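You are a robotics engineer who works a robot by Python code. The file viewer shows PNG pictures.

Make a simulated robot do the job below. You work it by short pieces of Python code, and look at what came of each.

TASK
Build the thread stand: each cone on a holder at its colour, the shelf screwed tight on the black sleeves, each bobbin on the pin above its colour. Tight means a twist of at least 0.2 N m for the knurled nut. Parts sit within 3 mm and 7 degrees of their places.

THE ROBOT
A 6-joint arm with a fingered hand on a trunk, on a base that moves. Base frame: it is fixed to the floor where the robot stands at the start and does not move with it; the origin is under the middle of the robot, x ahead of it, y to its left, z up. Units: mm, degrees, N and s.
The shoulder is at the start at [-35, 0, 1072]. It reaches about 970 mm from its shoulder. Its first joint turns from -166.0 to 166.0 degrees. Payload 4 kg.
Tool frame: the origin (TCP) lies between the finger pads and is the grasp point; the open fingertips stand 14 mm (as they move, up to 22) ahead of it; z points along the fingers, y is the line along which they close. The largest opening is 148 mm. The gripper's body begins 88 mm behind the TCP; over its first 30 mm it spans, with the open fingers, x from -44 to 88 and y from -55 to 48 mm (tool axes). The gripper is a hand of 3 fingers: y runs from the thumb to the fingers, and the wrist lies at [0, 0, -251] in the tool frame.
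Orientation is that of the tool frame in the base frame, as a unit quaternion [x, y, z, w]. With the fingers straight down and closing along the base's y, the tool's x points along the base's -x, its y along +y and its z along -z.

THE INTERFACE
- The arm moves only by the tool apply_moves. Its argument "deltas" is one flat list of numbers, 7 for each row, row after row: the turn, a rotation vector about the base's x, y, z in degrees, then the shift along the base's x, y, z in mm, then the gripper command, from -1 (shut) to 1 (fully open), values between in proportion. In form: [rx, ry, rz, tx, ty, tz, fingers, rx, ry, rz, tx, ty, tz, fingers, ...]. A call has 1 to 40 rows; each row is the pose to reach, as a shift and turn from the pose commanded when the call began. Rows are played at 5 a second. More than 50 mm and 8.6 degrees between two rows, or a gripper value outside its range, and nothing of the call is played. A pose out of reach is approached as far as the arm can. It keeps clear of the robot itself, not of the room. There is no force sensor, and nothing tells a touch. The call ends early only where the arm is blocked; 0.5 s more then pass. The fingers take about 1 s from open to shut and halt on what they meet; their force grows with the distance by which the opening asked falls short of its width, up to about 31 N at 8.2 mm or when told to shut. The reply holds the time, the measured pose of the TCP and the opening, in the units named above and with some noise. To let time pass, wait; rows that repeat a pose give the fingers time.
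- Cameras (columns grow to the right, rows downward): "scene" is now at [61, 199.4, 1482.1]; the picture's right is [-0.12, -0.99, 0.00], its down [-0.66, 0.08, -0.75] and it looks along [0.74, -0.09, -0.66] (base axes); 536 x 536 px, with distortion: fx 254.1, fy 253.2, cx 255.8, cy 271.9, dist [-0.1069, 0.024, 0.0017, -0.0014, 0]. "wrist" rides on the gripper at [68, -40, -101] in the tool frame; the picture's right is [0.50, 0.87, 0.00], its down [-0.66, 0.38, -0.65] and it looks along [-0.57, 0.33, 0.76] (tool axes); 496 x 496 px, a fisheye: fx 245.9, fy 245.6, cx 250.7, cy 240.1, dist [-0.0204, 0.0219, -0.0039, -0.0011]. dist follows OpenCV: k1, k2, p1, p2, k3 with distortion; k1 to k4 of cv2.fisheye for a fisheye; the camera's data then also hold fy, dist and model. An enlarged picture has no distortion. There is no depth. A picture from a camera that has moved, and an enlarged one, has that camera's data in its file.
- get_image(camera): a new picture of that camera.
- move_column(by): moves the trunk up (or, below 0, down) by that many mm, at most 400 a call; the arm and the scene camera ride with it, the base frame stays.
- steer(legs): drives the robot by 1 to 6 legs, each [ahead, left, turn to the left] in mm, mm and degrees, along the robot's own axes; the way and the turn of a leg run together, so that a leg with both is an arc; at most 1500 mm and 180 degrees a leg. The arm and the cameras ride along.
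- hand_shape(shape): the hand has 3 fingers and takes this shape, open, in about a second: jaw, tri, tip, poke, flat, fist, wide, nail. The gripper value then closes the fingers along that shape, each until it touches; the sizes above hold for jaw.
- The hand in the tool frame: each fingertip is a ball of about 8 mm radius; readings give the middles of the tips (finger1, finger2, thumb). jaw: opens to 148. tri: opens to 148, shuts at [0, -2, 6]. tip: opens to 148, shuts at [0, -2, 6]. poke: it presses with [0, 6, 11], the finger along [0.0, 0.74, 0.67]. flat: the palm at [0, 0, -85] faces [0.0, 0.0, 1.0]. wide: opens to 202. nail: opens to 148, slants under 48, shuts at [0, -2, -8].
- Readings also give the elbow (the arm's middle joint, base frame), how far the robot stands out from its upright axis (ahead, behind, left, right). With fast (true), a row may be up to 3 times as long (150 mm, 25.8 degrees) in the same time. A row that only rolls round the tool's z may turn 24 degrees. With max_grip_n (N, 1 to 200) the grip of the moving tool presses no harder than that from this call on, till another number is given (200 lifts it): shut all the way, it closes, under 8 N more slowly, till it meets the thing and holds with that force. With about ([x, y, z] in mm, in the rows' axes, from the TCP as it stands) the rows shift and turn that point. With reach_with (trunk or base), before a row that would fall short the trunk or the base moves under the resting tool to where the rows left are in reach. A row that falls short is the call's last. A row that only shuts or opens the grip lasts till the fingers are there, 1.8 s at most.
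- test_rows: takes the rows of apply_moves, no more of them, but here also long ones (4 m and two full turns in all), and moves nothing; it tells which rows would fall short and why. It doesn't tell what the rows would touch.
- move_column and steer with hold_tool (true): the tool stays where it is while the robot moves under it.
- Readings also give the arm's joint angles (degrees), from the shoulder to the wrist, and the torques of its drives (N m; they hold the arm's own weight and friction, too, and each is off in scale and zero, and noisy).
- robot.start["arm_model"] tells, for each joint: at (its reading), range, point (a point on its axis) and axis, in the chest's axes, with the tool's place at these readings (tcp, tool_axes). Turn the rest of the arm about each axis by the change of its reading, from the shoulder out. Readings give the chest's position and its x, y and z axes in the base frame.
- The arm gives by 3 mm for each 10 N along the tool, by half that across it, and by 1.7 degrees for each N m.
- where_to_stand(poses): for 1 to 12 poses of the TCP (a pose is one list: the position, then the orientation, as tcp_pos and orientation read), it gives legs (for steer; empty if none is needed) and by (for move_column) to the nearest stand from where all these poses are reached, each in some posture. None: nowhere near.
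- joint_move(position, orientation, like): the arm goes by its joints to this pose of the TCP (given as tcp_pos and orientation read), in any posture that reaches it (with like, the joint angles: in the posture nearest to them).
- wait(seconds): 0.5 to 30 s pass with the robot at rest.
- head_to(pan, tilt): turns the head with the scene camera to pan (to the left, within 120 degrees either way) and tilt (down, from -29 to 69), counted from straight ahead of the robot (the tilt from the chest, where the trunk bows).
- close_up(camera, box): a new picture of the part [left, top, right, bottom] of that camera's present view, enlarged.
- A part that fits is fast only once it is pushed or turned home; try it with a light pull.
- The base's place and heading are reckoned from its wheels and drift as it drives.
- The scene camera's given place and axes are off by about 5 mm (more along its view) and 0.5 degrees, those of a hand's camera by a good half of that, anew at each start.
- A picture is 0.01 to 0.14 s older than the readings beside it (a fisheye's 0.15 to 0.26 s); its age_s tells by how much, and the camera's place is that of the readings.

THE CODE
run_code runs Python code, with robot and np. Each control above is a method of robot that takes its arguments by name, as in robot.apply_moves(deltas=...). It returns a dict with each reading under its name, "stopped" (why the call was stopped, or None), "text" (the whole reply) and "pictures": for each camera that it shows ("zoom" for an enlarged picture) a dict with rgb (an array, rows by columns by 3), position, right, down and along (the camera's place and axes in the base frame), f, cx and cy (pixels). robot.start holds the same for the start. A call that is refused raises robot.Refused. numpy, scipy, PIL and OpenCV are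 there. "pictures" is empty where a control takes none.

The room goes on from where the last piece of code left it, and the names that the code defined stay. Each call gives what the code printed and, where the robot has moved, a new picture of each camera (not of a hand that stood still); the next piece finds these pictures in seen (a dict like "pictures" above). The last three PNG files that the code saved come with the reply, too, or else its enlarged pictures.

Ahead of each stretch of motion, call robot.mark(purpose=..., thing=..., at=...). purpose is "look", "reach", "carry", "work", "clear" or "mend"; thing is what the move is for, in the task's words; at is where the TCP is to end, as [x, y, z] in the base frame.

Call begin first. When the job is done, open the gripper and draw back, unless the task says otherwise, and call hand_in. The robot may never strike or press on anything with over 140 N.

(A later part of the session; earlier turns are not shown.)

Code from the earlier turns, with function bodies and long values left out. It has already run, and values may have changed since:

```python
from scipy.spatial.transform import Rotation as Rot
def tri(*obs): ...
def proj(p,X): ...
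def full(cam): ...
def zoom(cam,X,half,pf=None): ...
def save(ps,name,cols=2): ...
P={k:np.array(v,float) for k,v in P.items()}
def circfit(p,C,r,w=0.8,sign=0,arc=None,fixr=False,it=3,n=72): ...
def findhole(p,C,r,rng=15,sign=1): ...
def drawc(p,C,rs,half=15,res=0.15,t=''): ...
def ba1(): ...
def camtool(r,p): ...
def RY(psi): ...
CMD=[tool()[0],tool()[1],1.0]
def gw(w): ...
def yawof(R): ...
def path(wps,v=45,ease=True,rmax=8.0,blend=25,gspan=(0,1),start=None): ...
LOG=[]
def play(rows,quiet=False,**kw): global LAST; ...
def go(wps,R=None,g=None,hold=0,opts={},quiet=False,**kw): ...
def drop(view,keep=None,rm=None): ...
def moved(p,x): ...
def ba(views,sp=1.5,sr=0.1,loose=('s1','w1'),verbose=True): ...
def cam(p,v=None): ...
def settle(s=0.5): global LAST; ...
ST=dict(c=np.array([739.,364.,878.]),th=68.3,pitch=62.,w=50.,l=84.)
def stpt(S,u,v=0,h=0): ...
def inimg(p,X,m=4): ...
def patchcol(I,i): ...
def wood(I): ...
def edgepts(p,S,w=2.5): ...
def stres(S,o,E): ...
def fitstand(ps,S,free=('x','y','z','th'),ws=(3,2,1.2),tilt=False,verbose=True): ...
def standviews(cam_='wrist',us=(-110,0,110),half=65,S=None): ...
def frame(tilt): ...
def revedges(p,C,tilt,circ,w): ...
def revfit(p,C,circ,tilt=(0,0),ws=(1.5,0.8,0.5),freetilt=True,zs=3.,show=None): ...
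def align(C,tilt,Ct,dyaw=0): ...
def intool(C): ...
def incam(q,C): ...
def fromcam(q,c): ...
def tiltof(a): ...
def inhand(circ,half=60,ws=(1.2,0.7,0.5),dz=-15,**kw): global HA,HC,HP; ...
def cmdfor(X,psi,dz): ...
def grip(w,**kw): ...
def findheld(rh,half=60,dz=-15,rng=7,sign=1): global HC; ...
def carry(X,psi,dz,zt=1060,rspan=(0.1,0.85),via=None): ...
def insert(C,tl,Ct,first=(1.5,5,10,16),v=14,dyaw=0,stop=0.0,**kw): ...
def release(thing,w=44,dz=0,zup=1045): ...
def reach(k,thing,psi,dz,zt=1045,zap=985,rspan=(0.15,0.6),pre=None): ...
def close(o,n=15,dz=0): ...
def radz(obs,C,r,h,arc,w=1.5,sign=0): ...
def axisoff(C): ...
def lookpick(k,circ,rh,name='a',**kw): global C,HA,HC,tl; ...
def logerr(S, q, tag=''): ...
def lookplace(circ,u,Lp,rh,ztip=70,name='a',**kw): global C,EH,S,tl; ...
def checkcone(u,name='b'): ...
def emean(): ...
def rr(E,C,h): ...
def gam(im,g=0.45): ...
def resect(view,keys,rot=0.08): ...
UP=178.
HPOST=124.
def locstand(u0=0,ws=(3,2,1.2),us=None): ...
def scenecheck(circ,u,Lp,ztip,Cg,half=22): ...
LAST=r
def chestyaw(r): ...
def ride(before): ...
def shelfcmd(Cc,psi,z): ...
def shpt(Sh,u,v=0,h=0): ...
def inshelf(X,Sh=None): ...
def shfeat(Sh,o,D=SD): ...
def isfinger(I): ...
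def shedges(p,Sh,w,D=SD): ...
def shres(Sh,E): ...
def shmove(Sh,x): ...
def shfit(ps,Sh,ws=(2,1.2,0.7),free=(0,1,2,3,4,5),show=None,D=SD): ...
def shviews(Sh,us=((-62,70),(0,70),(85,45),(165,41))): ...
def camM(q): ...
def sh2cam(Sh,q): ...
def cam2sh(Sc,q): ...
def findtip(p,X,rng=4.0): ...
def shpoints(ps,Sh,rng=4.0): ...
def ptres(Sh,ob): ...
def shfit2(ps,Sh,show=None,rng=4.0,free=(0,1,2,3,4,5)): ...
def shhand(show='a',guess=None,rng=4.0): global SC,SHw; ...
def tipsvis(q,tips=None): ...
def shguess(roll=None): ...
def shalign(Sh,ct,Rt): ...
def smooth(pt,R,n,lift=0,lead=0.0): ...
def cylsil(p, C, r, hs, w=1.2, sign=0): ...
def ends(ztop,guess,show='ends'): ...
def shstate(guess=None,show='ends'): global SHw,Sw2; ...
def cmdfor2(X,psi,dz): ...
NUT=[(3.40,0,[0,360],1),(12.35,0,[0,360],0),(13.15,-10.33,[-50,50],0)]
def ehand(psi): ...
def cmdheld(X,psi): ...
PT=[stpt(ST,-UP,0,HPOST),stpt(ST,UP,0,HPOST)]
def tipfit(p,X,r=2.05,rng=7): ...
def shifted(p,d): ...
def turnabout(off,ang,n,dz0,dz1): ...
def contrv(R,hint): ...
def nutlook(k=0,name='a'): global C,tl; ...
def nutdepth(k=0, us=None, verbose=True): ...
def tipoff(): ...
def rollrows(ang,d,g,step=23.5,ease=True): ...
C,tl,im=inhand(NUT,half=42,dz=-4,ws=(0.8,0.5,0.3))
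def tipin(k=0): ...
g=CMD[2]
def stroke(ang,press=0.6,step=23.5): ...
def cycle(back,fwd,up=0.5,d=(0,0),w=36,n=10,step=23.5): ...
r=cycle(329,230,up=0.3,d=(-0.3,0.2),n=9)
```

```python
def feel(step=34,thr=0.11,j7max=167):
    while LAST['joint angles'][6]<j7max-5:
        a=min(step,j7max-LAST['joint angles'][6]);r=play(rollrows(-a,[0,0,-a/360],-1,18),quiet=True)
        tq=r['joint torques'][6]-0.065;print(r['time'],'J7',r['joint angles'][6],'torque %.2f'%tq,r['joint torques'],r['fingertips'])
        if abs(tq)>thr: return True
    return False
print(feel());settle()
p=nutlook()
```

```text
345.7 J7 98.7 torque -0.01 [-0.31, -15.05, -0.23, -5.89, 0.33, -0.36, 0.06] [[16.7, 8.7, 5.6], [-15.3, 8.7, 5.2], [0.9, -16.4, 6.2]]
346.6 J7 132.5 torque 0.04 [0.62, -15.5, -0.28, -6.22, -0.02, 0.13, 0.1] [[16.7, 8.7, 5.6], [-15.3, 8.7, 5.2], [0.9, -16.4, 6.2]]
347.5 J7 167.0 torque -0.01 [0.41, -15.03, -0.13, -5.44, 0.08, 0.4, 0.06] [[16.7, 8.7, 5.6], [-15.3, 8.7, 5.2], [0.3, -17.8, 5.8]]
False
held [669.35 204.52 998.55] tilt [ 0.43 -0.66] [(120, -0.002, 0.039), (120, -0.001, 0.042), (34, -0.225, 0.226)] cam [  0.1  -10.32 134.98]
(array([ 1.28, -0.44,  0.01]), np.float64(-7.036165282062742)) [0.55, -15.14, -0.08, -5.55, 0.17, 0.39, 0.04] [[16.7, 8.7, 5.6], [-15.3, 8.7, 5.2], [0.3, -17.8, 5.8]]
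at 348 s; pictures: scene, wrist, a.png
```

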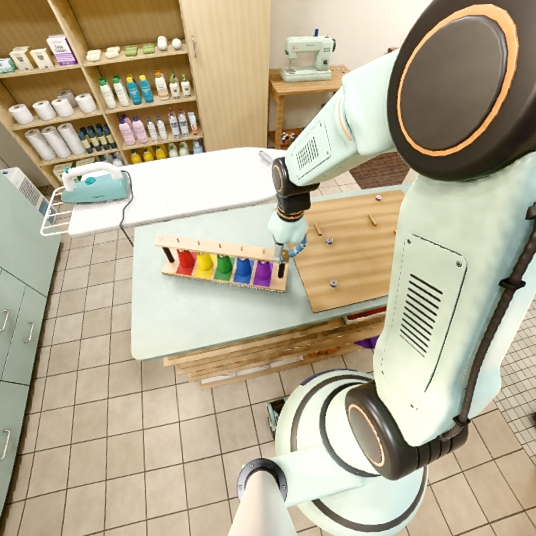

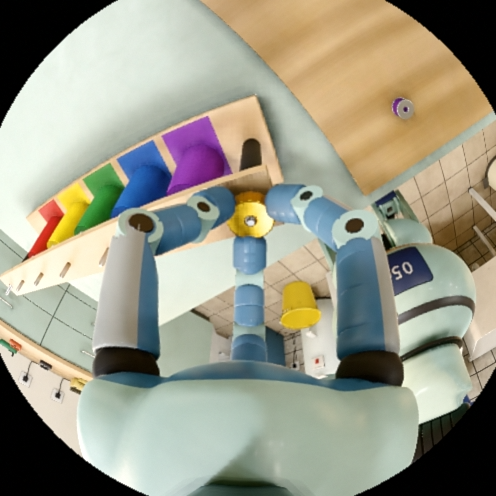

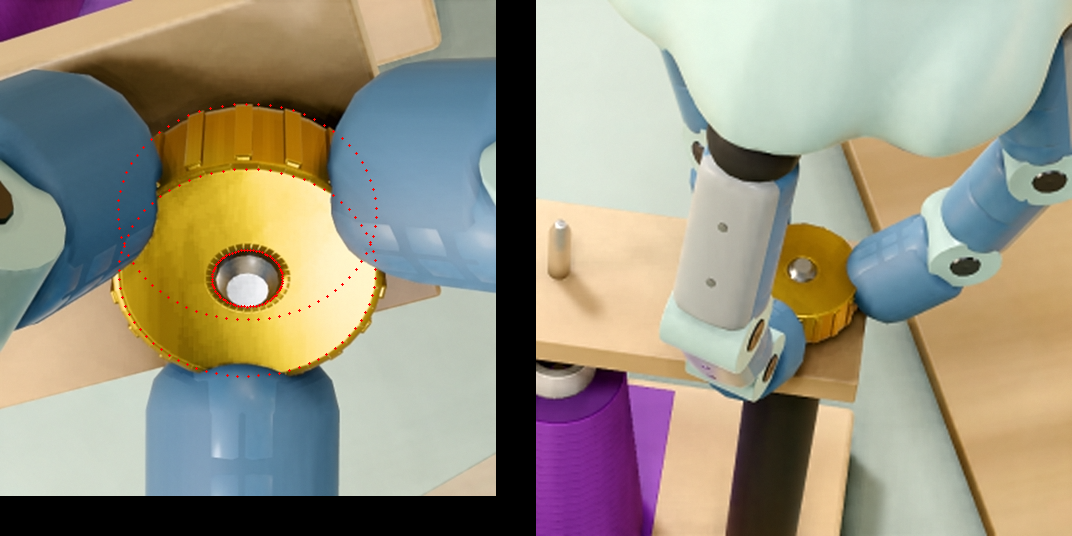

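```python
r=cycle(211,23,up=0.0,d=(0.3,-0.1),n=16);print(r['fingertips'])
if abs(LAST['joint torques'][6]-0.065)<0.11: print(feel(step=18,j7max=120));settle()
p=nutlook()
```

```text
t 352.4 rows 12 tcp [ 669.5  202.6 1003.2] err [-0.09 -0.54 -1.37] rot err [-0.04  0.16  0.07] w 18.8 J [-5.4, 18.2, 0.0, 119.1, -0.7, 38.9, -20.9] tq [1.09, -14.95, -0.04, -7.33, -0.16, -0.51, 0.07]
[[15.4, 7.0, 6.0], [-14.7, 10.1, 6.2], [0.3, -15.5, 5.6]]
353.4 J7 -2.8 torque 0.04 [1.06, -15.39, -0.15, -7.42, -0.22, -0.66, 0.11] [[14.2, 7.9, 4.5], [-17.2, 8.7, 6.5], [0.3, -15.5, 5.6]]
354.1 J7 15.5 torque 0.04 [0.46, -15.28, -0.24, -5.99, -0.07, -0.24, 0.11] [[14.2, 7.9, 4.5], [-17.2, 8.7, 6.5], [0.3, -15.5, 5.6]]
354.7 J7 32.7 torque 0.01 [2.25, -15.27, -0.25, -6.4, -0.49, 0.03, 0.08] [[14.2, 7.9, 4.5], [-16.0, 8.2, 6.0], [0.3, -15.5, 5.6]]
355.2 J7 50.5 torque -0.06 [2.12, -15.62, -0.1, -5.74, -0.32, 0.33, 0.01] [[14.2, 7.9, 4.5], [-16.0, 8.2, 6.0], [0.3, -15.5, 5.6]]
355.7 J7 68.5 torque 0.07 [2.01, -15.75, -0.25, -5.77, -0.33, 0.28, 0.13] [[14.2, 7.9, 4.5], [-16.0, 8.2, 6.0], [0.3, -15.5, 5.6]]
356.5 J7 86.6 torque 0.07 [0.53, -15.54, -0.26, -5.36, 0.09, 0.47, 0.13] [[14.2, 7.9, 4.5], [-15.9, 10.1, 5.7], [0.3, -15.5, 5.6]]
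357.2 J7 105.0 torque 0.12 [0.34, -14.86, -0.06, -4.97, 0.21, 0.67, 0.19] [[14.3, 7.7, 5.0], [-15.9, 10.1, 5.7], [0.3, -15.5, 5.6]]
True
held [ 670.14  202.46 1000.25] tilt [4.41 1.28] [(119, -0.014, 0.113), (120, -0.001, 0.099), (34, -0.028, 0.153)] cam [ -0.46  -7.69 134.31]
(array([-0.64,  0.85, -0.  ]), np.float64(-4.798478137987644)) [0.37, -14.73, -0.1, -4.92, 0.29, 0.58, 0.13] [[14.3, 7.7, 5.0], [-15.9, 10.1, 5.7], [0.3, -15.5, 5.6]]
at 358 s; pictures: scene, wrist, a.png
```

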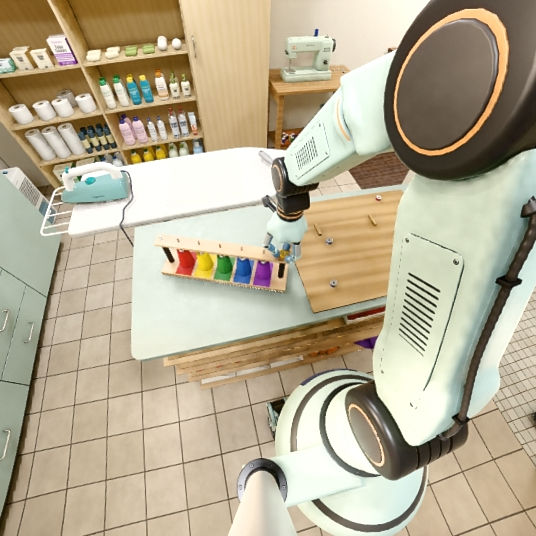

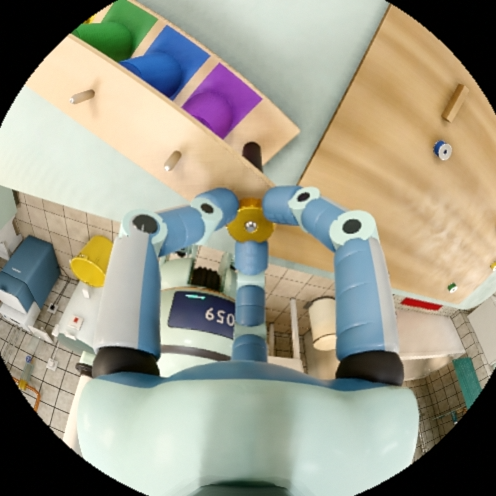

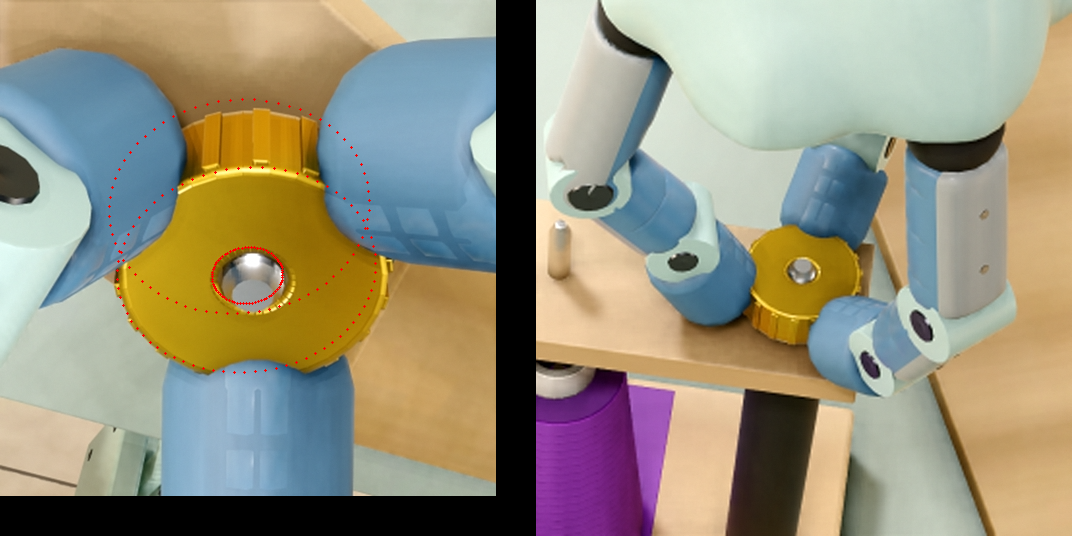

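```python
print(feel(step=15,thr=0.30,j7max=167));settle();print(LAST['joint torques'])
pfs=full('scene');save([zoom('wrist',C,42),zoom('scene',PT[0],22,pfs)],'a')
sz=[zoom('scene',stpt(ST,u,30),24,pfs) for u in (-110,0,110)]
S_=fitstand([cam(p,'s4') for p in sz],ST,ws=(3,2,1.2),free=('x','y','th'))
```

```text
358.3 J7 119.7 torque 0.11 [-0.37, -14.22, -0.14, -3.67, 0.44, 1.21, 0.17] [[14.9, 8.0, 5.4], [-15.9, 10.1, 5.7], [0.3, -15.5, 5.6]]
359.1 J7 134.9 torque 0.20 [-0.78, -14.98, -0.16, -4.73, 0.65, 0.4, 0.26] [[16.3, 6.7, 6.2], [-14.7, 10.6, 5.8], [0.0, -14.8, 6.1]]
359.8 J7 149.8 torque 0.29 [-0.7, -15.49, -0.2, -5.3, 0.76, 0.29, 0.36] [[16.3, 6.7, 6.2], [-14.7, 10.6, 5.8], [0.3, -15.8, 6.3]]
360.5 J7 164.9 torque 0.34 [-1.0, -15.02, -0.3, -5.04, 0.92, 0.23, 0.4] [[15.5, 8.6, 5.3], [-14.1, 11.0, 5.8], [0.3, -15.8, 6.3]]
True
[-0.14, -15.63, -0.19, -6.93, 0.69, -0.68, 0.34]
stand [739.39 365.02 876.4 ] th 68.23 pitch 62.00 w 52.00 l 90.00 n 285 med 0.095
at 361 s; pictures: scene, wrist, a.png
```

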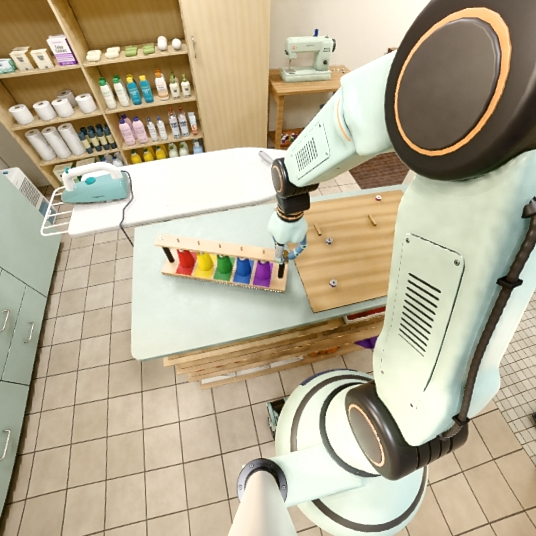

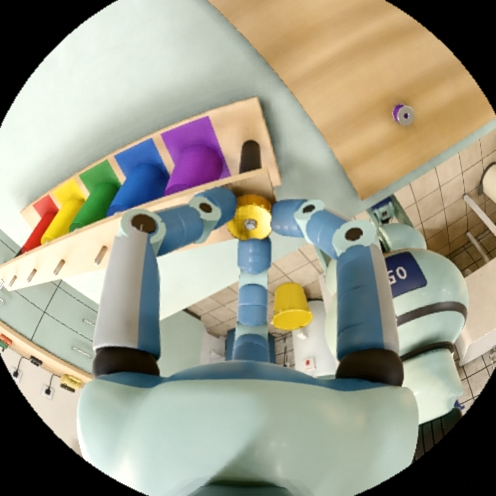

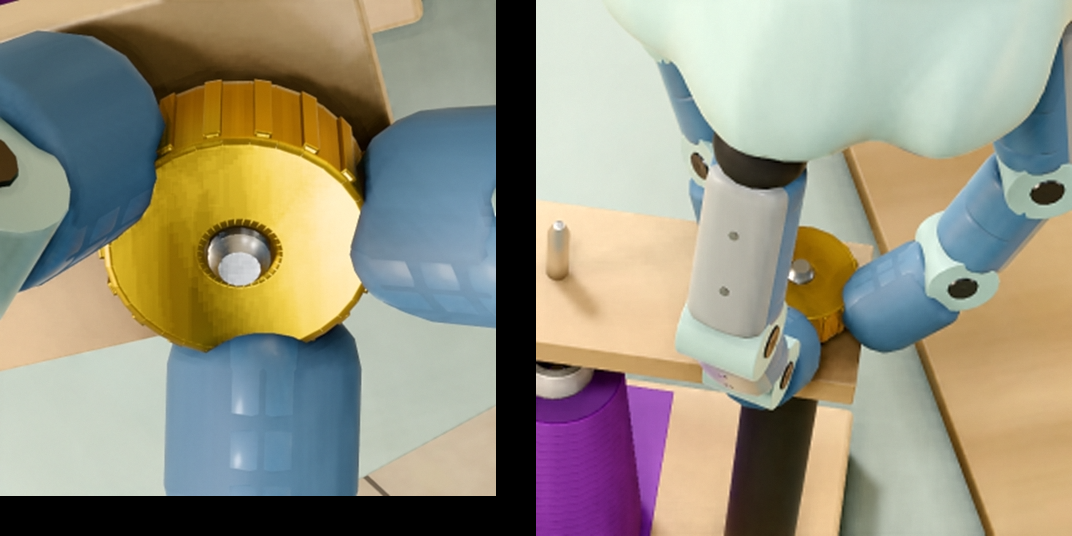

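```python
T7=[settle()['joint torques'][6] for i in range(3)];print(T7)
free=[r_['joint torques'][6] for r_,c_,R_ in LOG[:-30]];print('unloaded mean, sd',np.mean(free),np.std(free),len(free))
j=np.array([r_['joint angles'][6] for r_,c_,R_ in LOG[:-30]]);print([(lo,round(float(np.mean(np.array(free)[(j>lo)&(j<lo+90)])),3)) for lo in (-180,-90,0,90) if ((j>lo)&(j<lo+90)).any()])
print(yawof(CMD[1]),CMD[0])
```

```text
[0.29, 0.28, 0.19]
unloaded mean, sd 0.05650943396226416 0.030960792394855424 106
[(-180, 0.052), (-90, 0.058), (0, 0.057)]
111.00140023245716 [ 669.59  203.14 1004.05]
at 362 s; pictures: scene, wrist
```

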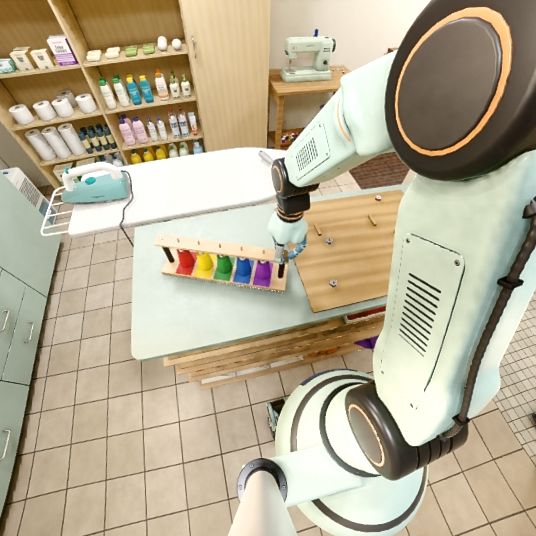

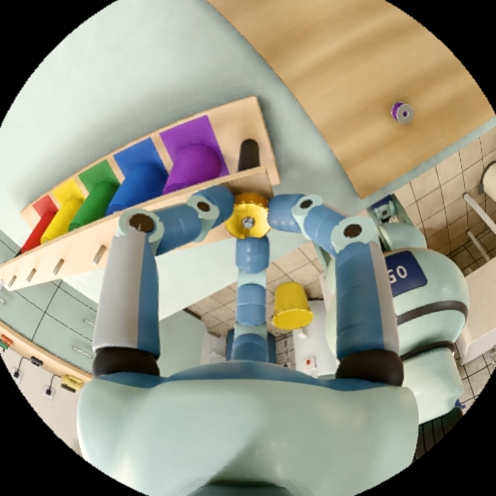

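```python
def planz(wps,dpsi,v=45,blend=25,rspan=(0,1),v0=14,v1=10,step=8.2):
    dense,s=path(wps,blend=blend);L=s[-1]
    fix=(RY(yawof(CMD[1]))*CMD[1].inv()).as_rotvec(degrees=True)
    ss=np.linspace(0,L,400);acc=14.0
    vr=min(v,step*L*(rspan[1]-rspan[0])/max(abs(dpsi),1e-6));vm=np.where((ss>rspan[0]*L-vr)&(ss<rspan[1]*L+vr),vr,v)
    vel=np.minimum(vm,np.minimum(np.sqrt(v0**2*0.5+2*acc*ss),np.sqrt(v1**2*0.5+2*acc*0.7*(L-ss))))
    T=np.concatenate([[0],np.cumsum(np.diff(ss)/(0.5*(vel[1:]+vel[:-1])))]);n=int(np.ceil(T[-1]))
    rows=[]
    for x in np.interp(np.linspace(0,T[-1],n+1)[1:],T,ss):
        pt=np.array([np.interp(x,s,dense[:,j]) for j in range(3)]);f=np.clip((x/L-rspan[0])/(rspan[1]-rspan[0]),0,1)
        rv=contrv(Rot.from_euler('z',dpsi*f,degrees=True)*Rot.from_rotvec(fix*f,degrees=True),np.array([0,0,dpsi*f]))
        rows.append([*rv,*(pt-CMD[0]),CMD[2]])
    return np.array(rows)
# hand axis against the map, now known from the nut on the post
print('post - command',PT[0][:2]-CMD[0][:2])
def cmdfor2(X,psi,dz): return np.array(X)-[4.4,-2.4,0]+[0,0,dz]
release("knurled nut",44)
tg=cmdfor2(P['n2'],-90,5.5);c=CMD[0].copy()
robot.mark(purpose="reach",thing="knurled nut",at=tg.tolist())
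rows=planz([[c[0],c[1],1050],[tg[0]-15,tg[1]+90,1030],[tg[0],tg[1],945],tg],159,blend=[25,60,30],rspan=(0.05,0.88))
print(np.round(rows[:,2:6],1))
r=play(rows,max_grip_n=16);settle()
o=lookpick('n2',NUT,3.4,half=42,dz=-4)
```

```text
post - command [ 4.34 -2.99]
[[   0.     0.     0.    16.3]
 [   3.6    1.1   -5.7   39.4]
 [  11.6    5.8  -28.7   44.4]
 [  19.6   10.7  -52.9   43.1]
 [  27.5   15.6  -77.1   41.8]
 [  35.5   20.5 -101.3   40.5]
 [  43.5   25.4 -125.6   39.2]
 [  51.5   30.3 -149.8   37.9]
 [  59.4   35.2 -174.    36.7]
 [  67.4   40.1 -198.3   35.4]
 [  75.4   45.  -222.5   34.1]
 [  83.4   49.9 -246.7   32.8]
 [  91.4   54.9 -270.9   31.5]
 [  99.3   59.8 -295.2   30.2]
 [ 107.3   64.7 -319.4   28.8]
 [ 115.3   69.4 -343.4   25.2]
 [ 123.3   73.9 -366.6   18.1]
 [ 131.2   77.9 -388.5    7.2]
 [ 139.2   81.5 -408.5   -6.9]
 [ 147.2   84.5 -426.6  -23.4]
 [ 155.2   87.5 -444.4  -40.4]
 [ 159.    89.8 -458.5  -60.5]
 [ 159.    90.8 -464.2  -85.7]
 [ 159.    90.8 -464.3 -106.5]
 [ 159.    90.8 -464.3 -118. ]]
t 369.0 rows 25 tcp [ 762.4 -260.1  887.5] err [2.03 1.07 1.5 ] rot err [ 0.16  0.   -0.  ] w 45.3 J [39.9, 61.2, 0.0, 59.2, 3.2, 56.7, -41.2] tq [2.03, -25.51, -0.16, -6.95, 0.07, -0.04, 0.06]
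held [ 764.13 -270.18  880.58] tilt [-1.11 -2.62] [(120, -0.006, 0.076), (120, 0.05, 0.104), (34, -0.077, 0.134)] cam [ -1.82  -5.63 140.33]
offset from axis [ 0.85 -6.2  -0.01] top above TCP -7.985018195281333
at 370 s; pictures: scene, wrist, a.png
```

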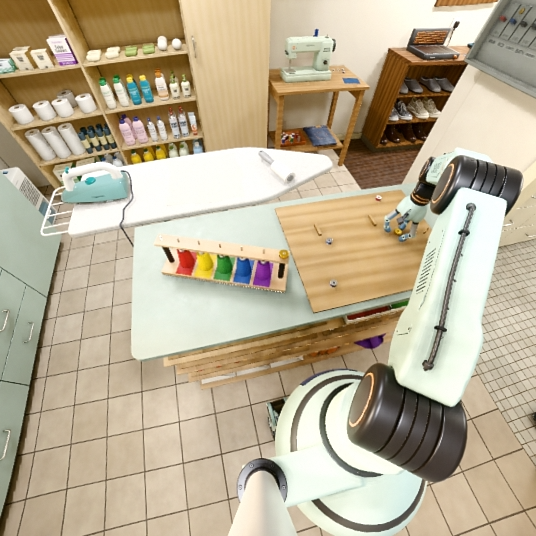

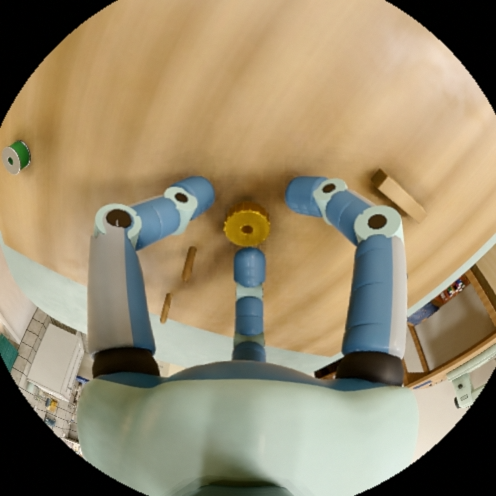

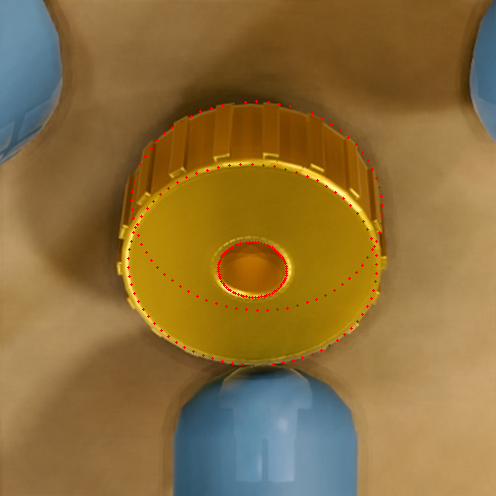

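```python
HA=incam(cam(HP),cam(HP)['position']+[0,0,1.])
C,tl,im=inhand(NUT,half=42,dz=-4,ws=(0.6,0.4,0.3),freetilt=False);o,h=axisoff(C);print(o,h)
close(o,16,dz=min(0,h+6.2));settle()
HC=np.array([0.3,-9.3,134.5]);findheld(3.4,rng=5);C,tl,im=inhand(NUT,half=42,dz=-4,ws=(0.6,0.4,0.3));print(axisoff(C),tipoff());save([im],'a')
```

```text
held [ 764.4  -270.87  879.45] tilt [-0.  0.] [(120, -0.012, 0.035), (120, 0.066, 0.102), (34, -0.15, 0.15)] cam [ -1.92  -5.82 141.66]
[ 1.12 -6.89 -0.01] -9.114525261083946
t 371.1 rows 2 tcp [ 762.6 -267.5  884.6] err [1.11 0.55 1.51] rot err [ 0.08  0.08 -0.  ] w 20.3 J [40.2, 62.3, 0.0, 57.4, 3.2, 57.3, -41.5] tq [1.7, -25.08, -0.11, -7.32, 0.01, 0.03, 0.08]
[[15.7, 8.6, 6.0], [-15.8, 8.7, 4.5], [0.0, -15.5, 4.1]]
held [ 765.41 -268.43  879.48] tilt [-1.71 -2.44] [(120, -0.014, 0.044), (120, 0.024, 0.104), (34, -0.126, 0.194)] cam [  1.43  -7.51 133.5 ]
(array([0.71, 0.55, 0.  ]), np.float64(-4.080460598191275)) [1.15 0.78 0.  ]
at 372 s; pictures: scene, wrist, a.png
```

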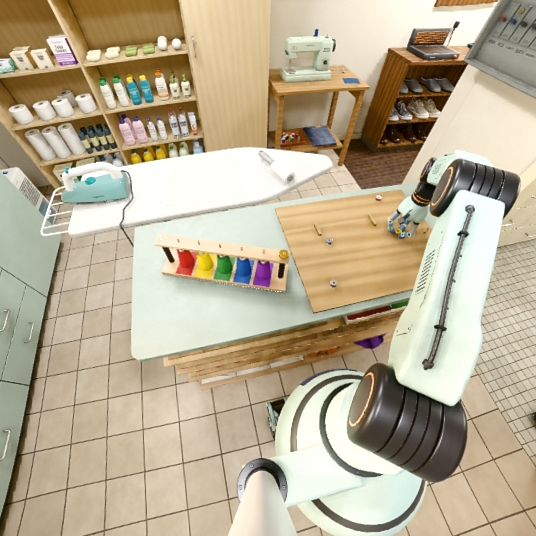

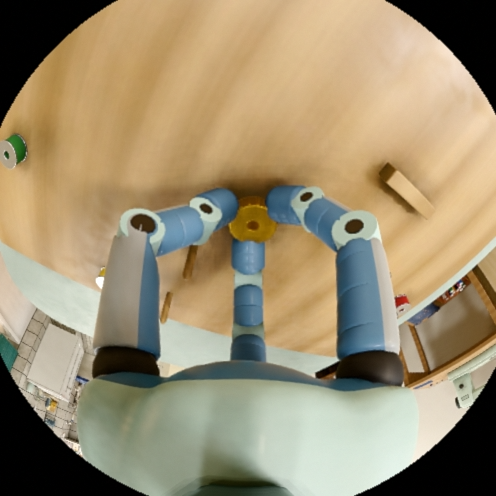

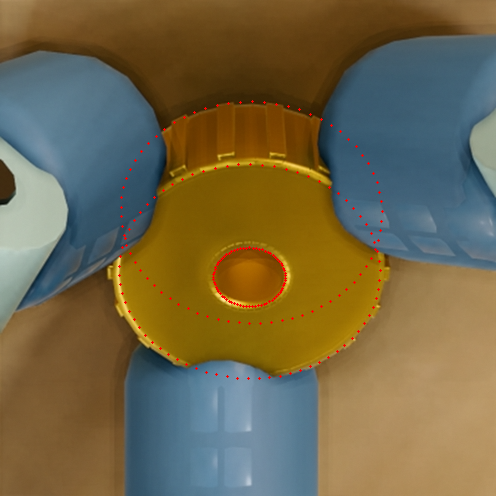

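```python
tg=cmdheld(PT[1]+[0,0,14+25],110);print(tg)
robot.mark(purpose="carry",thing="knurled nut",at=(tg-[0,0,38]).tolist())
c=CMD[0].copy()
rows=planz([[c[0],c[1],965],[c[0]+10,c[1]+200,1050],[tg[0],tg[1],tg[2]+16],tg],200,blend=[45,80,15],rspan=(0.05,0.97))
print(np.round(rows[:,2:6],1)[[0,1,2,3,4,8,12,-4,-3,-2,-1]],len(rows))
r=play(rows);settle()
findheld(3.4);C,tl,im=inhand(NUT,half=42,dz=-4,ws=(0.6,0.4,0.3));print(axisoff(C),tipoff())
pf=full('wrist');save([im,zoom('wrist',PT[1]-[0,0,8],42,pf),zoom('scene',PT[1]+[0,0,12],22)],'a',3)
```

```text
[ 802.87  535.38 1043.4 ]
[[  0.    0.    0.   16.3]
 [  0.1   0.    0.2  45.4]
 [  8.    0.5  10.7  76.4]
 [ 16.    1.8  36.2  97.1]
 [ 24.    3.3  66.6 110.2]
 [ 55.9   9.6 190.6 156.9]
 [ 87.8  16.4 322.3 168.8]
 [191.6  38.8 753.2 175.5]
 [198.8  40.3 783.1 176. ]
 [200.   41.3 802.5 171.7]
 [200.   41.4 803.4 160.3]] 29
t 377.8 rows 29 tcp [ 802.5  535.6 1042.7] err [-0.37  0.22 -0.7 ] rot err [0.04 0.25 0.04] w 20.3 J [-34.2, 50.8, 0.0, 52.5, -2.3, 73.4, -165.0] tq [0.25, -24.95, -0.07, -7.67, 0.08, -0.11, 0.02]
held [ 801.09  535.79 1038.76] tilt [1.77 3.74] [(120, 0.032, 0.141), (120, 0.012, 0.111), (34, -0.079, 0.129)] cam [  1.74  -7.42 134.16]
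(array([-1.08, -0.64,  0.  ]), np.float64(-4.517854263582846)) [-2.05 -0.69  0.  ]
at 378 s; pictures: scene, wrist, a.png
```

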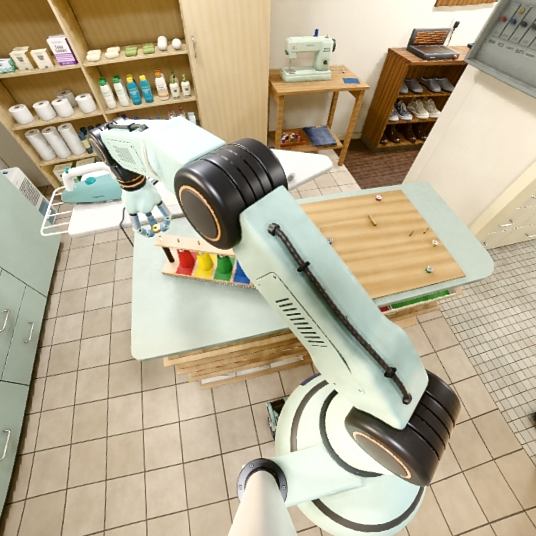

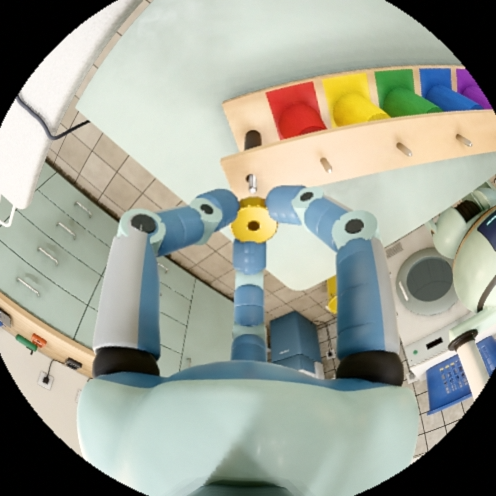

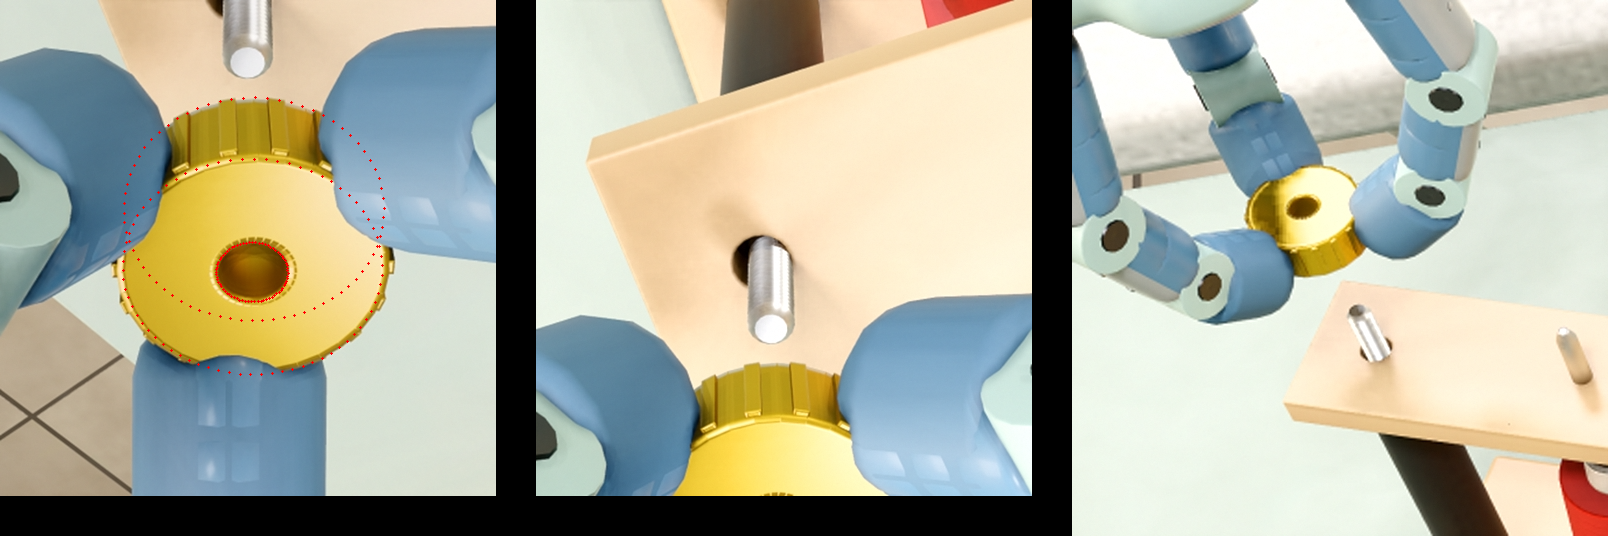

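```python
q=cam(HP);best=[]
for t0 in ((0,0),(1.8,3.7),(-1,-2),(1,1.5)):
    for sc in (0.99,1.0,1.015):
        C0=q['position']+(C-q['position'])*sc;C0,_,_=circfit(q,C0,3.4,w=0.6,sign=1)
        c_,t_,info,im=revfit(q,C0,NUT,t0,ws=(0.4,0.3,0.25));best.append((info[0][2]+info[1][2],c_,t_,info,im))
best.sort(key=lambda b:b[0])
for b in best[:6]: print(b[:4])
C,tl=best[0][1],best[0][2];HC=incam(q,C);HA=incam(q,q['position']+frame(tl)[:,2])
pfw=full('wrist');pfs=full('scene')
pw=cam(zoom('wrist',PT[1]+[-3,5,-4],30,pfw));psn=cam(zoom('scene',PT[1]+[0,0,20],20,pfs),'s4')
G=dict(ST);G['c']=ST['c']+[-4,4,0]
pz=[cam(zoom('wrist',stpt(G,u,-30),42,pfw)) for u in (124,62)]
G=fitstand(pz,G,ws=(2.2,2,1.5,1.2),free=('x','y'));G=fitstand(pz,G,ws=(1.2,0.8),free=('x','y','z'))
Tw=stpt(G,UP,0,HPOST);T1,r1,e1=circfit(pw,Tw,2.0,w=0.9,sign=-1);print('tip by stand',Tw,'seen',T1,r1,e1)
T2,_=findhole(psn,PT[1],2.0,3);T2,r2,e2=circfit(psn,T2,2.0,w=0.6,sign=1);print('tip scene',T2,r2,e2)
N2,_=findhole(psn,C-(T1-PT[1]),3.4,5);N2,r3,e3=circfit(psn,N2,3.4,w=0.6,sign=1)
pw2=shifted(pw,PT[1]-T1);ps2=shifted(psn,PT[1]-T2)
b,eb=tri((pw2,proj(pw,C)),(ps2,proj(psn,N2)));print('nut - tip',b-PT[1],eb,'wrist only',C-T1)
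save([best[0][4],drawc(pw,T1,[r1],half=10,res=0.04),drawc(psn,T2,[r2],half=10,res=0.04),drawc(psn,N2,[r3,12.35],half=16,res=0.064)],'a')
```

```text
(0.113, array([ 800.82,  535.88, 1038.31]), array([ 1.65, -0.25]), [(120, -0.008, 0.021), (120, 0.05, 0.092), (34, -0.032, 0.073)])
(0.119, array([ 800.8 ,  535.89, 1038.28]), array([ 1.54, -0.17]), [(120, -0.01, 0.022), (120, 0.058, 0.097), (34, -0.039, 0.064)])
(0.121, array([ 800.71,  535.96, 1038.14]), array([ 1.68, -0.16]), [(120, -0.007, 0.022), (120, 0.052, 0.099), (34, -0.03, 0.059)])
(0.121, array([ 800.72,  535.96, 1038.14]), array([ 1.65, -0.08]), [(120, -0.008, 0.019), (120, 0.035, 0.102), (34, -0.11, 0.128)])
(0.125, array([ 800.71,  535.97, 1038.14]), array([ 1.61, -0.06]), [(120, -0.006, 0.019), (120, 0.035, 0.106), (34, -0.108, 0.132)])
(0.133, array([ 800.58,  536.08, 1037.92]), array([1.83, 0.04]), [(120, -0.006, 0.02), (120, 0.05, 0.113), (34, -0.069, 0.128)])
stand [735.94 370.47 876.4 ] th 68.35 pitch 62.00 w 52.00 l 90.00 n 117 med 0.049
stand [735.89 370.42 876.15] th 68.35 pitch 62.00 w 52.00 l 90.00 n 117 med 0.043
tip by stand [ 801.56  535.87 1000.15] seen [ 801.82  535.76 1000.15] 1.9841445961125581 0.013356771702429326
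tip scene [ 805.21  530.13 1000.4 ] 1.9507643054773895 0.05693617990903044
nut - tip [-0.99  0.15 38.19] [0.03 0.03] wrist only [-1.    0.13 38.16]
at 378 s; pictures: a.png
```

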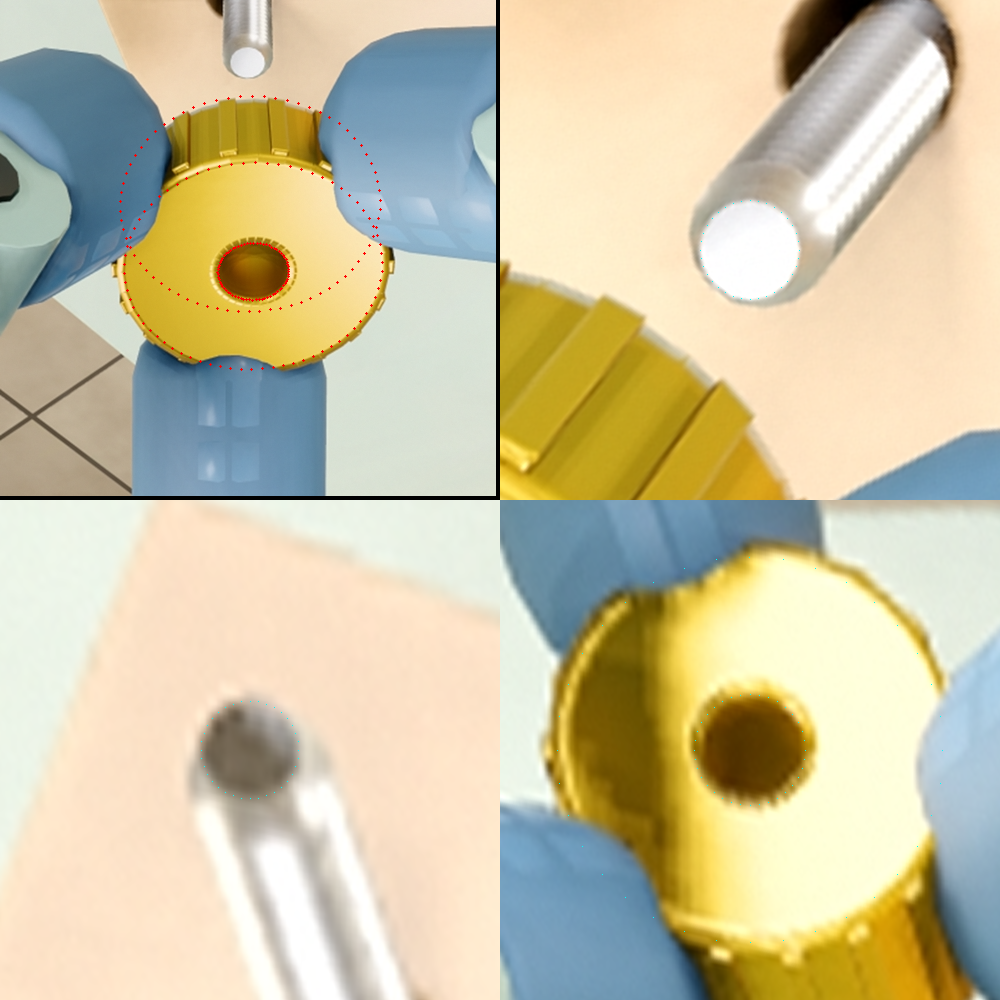

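```python
r=play([[0,0,0,0.95,-0.45,-z,-1] for z in (5,14,21,24,26.5,30,34,37.4)]);settle()
def nutlook(k=0,name='a',h0=None):
    global C,tl,HC,HA,HP
    pf=full('wrist');q=cam(pf);C0=fromcam(q,HC);HP=zoom('wrist',C0-[0,0,4],42,pf);q=cam(HP)
    C1,_=findhole(q,C0,3.4,4);best=[]
    for sc in (0.985,1.0,1.015):
        for Cs in (C0,C1):
            c_,t_,info,im=revfit(q,q['position']+(Cs-q['position'])*sc,NUT,(0,0),ws=(0.7,0.4,0.3),freetilt=False);best.append((info[0][2]+info[1][2]+0.3*info[-1][2],c_,info,im))
    best.sort(key=lambda b:b[0]);_,C,info,im=best[0];tl=np.zeros(2);HC=incam(q,C)
    print('nut',C,info,axisoff(C),LAST['joint torques'],LAST['fingertips'],'tipoff',tipoff())
    save([im,zoom('scene',PT[k],22)],name)
nutlook(1);tipin();nutdepth(1)
```

```text
t 380.2 rows 8 tcp [ 804.6  533.5 1006.2] err [ 0.78 -1.43  0.2 ] rot err [0.04 0.25 0.04] w 20.4 J [-34.0, 52.8, 0.0, 54.9, -2.3, 69.0, -164.9] tq [-0.61, -24.76, -0.2, -7.62, 0.15, -0.37, 0.09]
nut [ 800.83  533.92 1000.99] [(120, -0.009, 0.031), (120, 0.039, 0.095), (34, -0.069, 0.132)] (array([-1.34, -0.5 ,  0.  ]), np.float64(-4.685289504226068)) [-0.51, -24.7, 0.0, -7.97, 0.23, -0.33, 0.05] [[16.1, 10.0, 4.7], [-15.7, 8.8, 4.9], [0.3, -14.7, 4.7]] tipoff [-2.17 -1.38  0.  ]
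tip under nut top 0.89, side -0.03, r 1.99 e 0.01
stand [735.42 368.5  876.22] th 68.35 pitch 62.00 w 52.00 l 90.00 n 153 med 0.045
nut top - post tip [-0.26 -0.02  0.77]
at 381 s; pictures: scene, wrist, a.png
```

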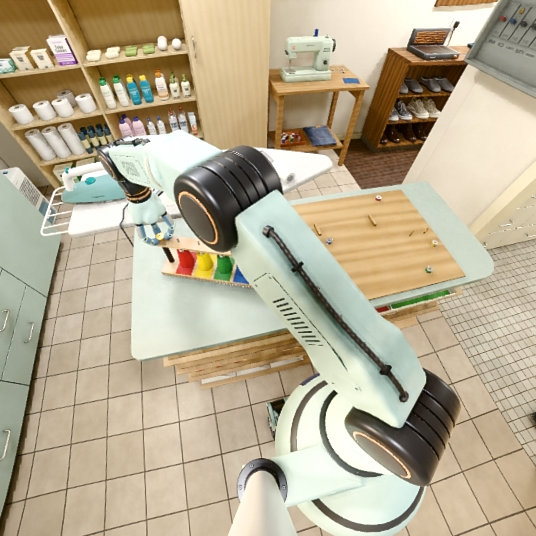

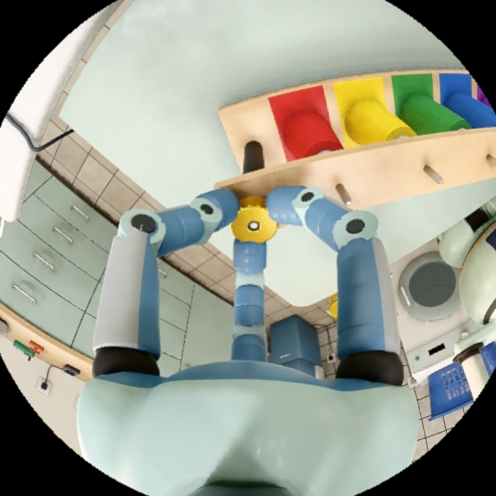

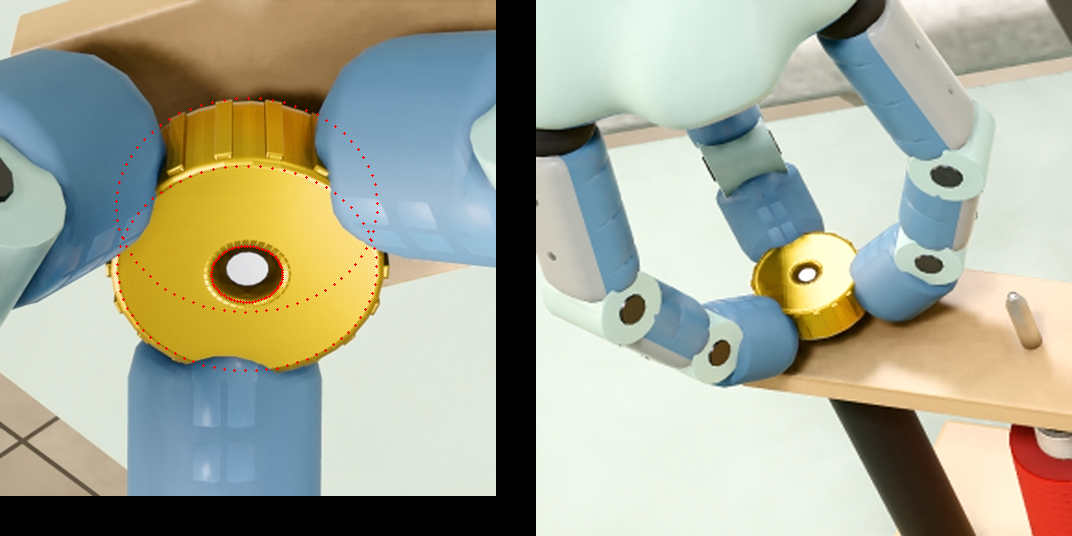

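```python
robot.mark(purpose="work",thing="knurled nut",at=(CMD[0]+[-1.5,-0.8,-3]).tolist())
rows=[[0,0,-7,-1.4,-0.7,-0.7,-1]]+[[0,0,-7+x[2],-1.4,-0.7,-0.7+x[5],-1] for x in rollrows(-324,[0,0,-0.9],-1)]
r=play(rows,max_grip_n=11);settle()
nutlook(1);tipin()
```

```text
t 384.1 rows 15 tcp [ 803.6  533.9 1005.3] err [ 1.18 -0.33  0.9 ] rot err [ 0.21 -0.08  0.14] w 20.5 J [-34.0, 52.4, 0.0, 55.9, -2.2, 68.1, 165.9] tq [-0.42, -23.73, -0.19, -7.57, 0.1, 0.28, 0.06]
nut [ 799.66  533.95 1000.19] [(120, -0.043, 0.056), (120, 0.009, 0.041), (34, -0.12, 0.163)] (array([-1.21, -0.19, -0.01]), np.float64(-5.140236520932445)) [-0.84, -23.96, 0.0, -7.09, 0.28, 0.21, 0.03] [[16.2, 8.8, 5.7], [-16.4, 9.3, 6.1], [-0.3, -17.0, 4.2]] tipoff [-0.89 -0.68 -0.01]
tip under nut top -0.06, side 0.02, r 2.03 e 0.01
at 385 s; pictures: scene, wrist, a.png
```

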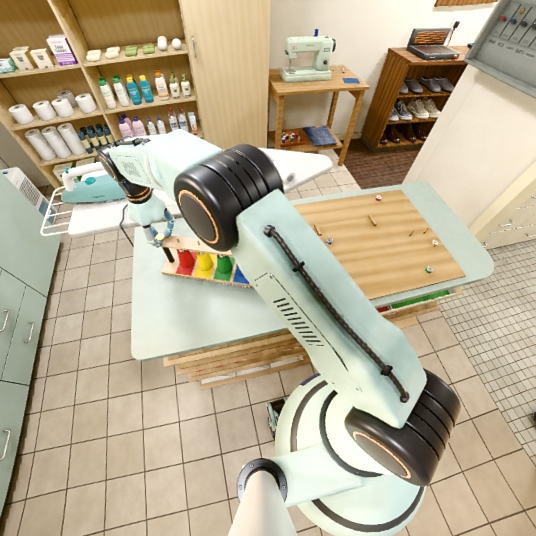

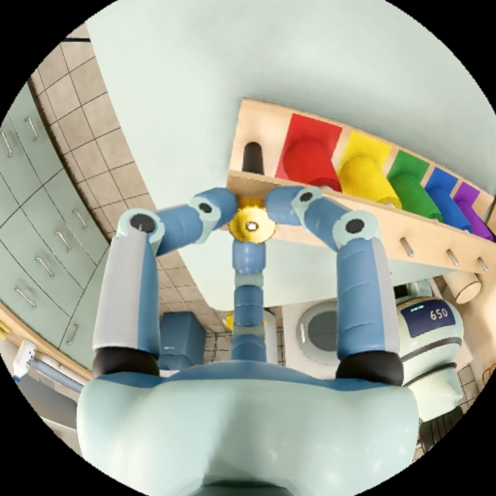

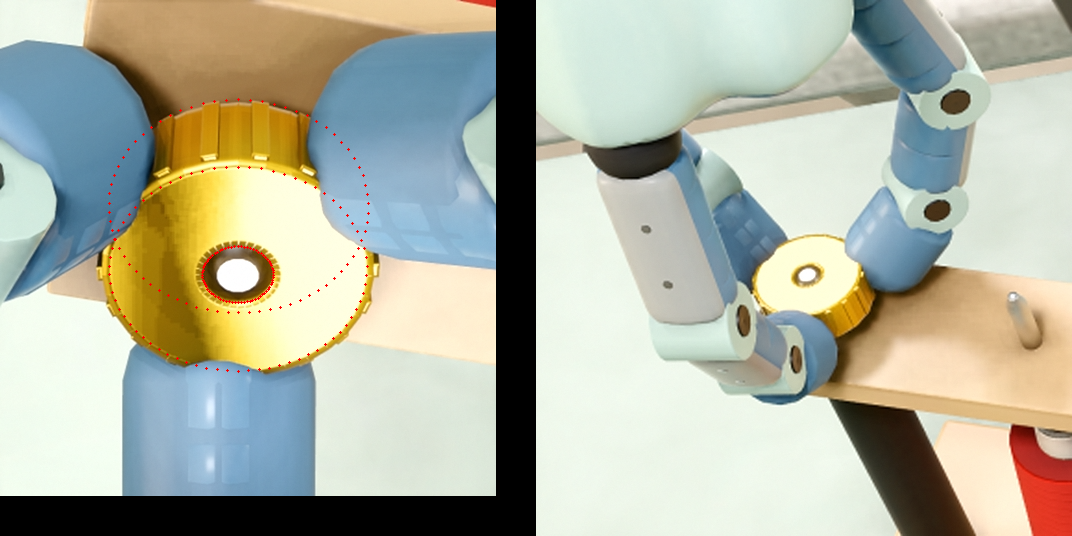

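```python
r=cycle(329,329,up=1.2,d=(-0.7,-0.3),n=10)
nutlook(1);dep=tipin()
o=0.5*(axisoff(C)[0]+tipoff())*0.6
if abs(LAST['joint torques'][6]-0.057)<0.1:
    r=cycle(329,329,up=0.2,d=o[:2],n=10)
    nutlook(1);tipin()
```

```text
t 393.4 rows 30 tcp [ 801.5  533.6 1003.8] err [-0.22 -0.33 -0.88] rot err [-0.   -0.    0.29] w 21.8 J [-34.1, 52.3, 0.0, 56.1, -2.4, 68.2, 165.9] tq [-0.32, -28.03, -0.3, -9.66, -0.14, -0.19, 0.07]
nut [799.88 534.25 999.89] [(120, -0.023, 0.052), (120, 0.009, 0.045), (34, -0.21, 0.223)] (array([0.1 , 0.09, 0.  ]), np.float64(-5.574830181685456)) [0.19, -27.69, -0.12, -9.86, -0.05, -0.32, 0.1] [[15.1, 8.7, 4.9], [-15.8, 9.0, 5.3], [-0.3, -17.0, 4.2]] tipoff [-0.68 -0.12  0.  ]
tip under nut top -1.02, side 0.00, r 2.05 e 0.01
t 402.2 rows 30 tcp [ 802.8  533.6 1003.9] err [ 1.26 -0.32 -0.07] rot err [-0.23 -0.28  0.14] w 22.6 J [-34.1, 52.2, 0.0, 56.3, -2.7, 68.1, 166.3] tq [-0.83, -25.86, -0.09, -9.45, 0.38, -0.58, 0.09]
nut [800.52 533.03 999.51] [(119, 0.002, 0.104), (120, 0.014, 0.143), (34, -0.06, 0.173)] (array([0.68, 0.79, 0.  ]), np.float64(-5.458372985016757)) [-1.13, -26.29, -0.28, -9.21, 0.33, -0.8, 0.08] [[14.8, 9.3, 5.0], [-14.7, 9.0, 5.3], [-0.4, -17.4, 5.5]] tipoff [ 0.13 -0.07  0.  ]
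tip under nut top -1.00, side 0.54, r 1.89 e 0.05
at 403 s; pictures: scene, wrist, a.png
```

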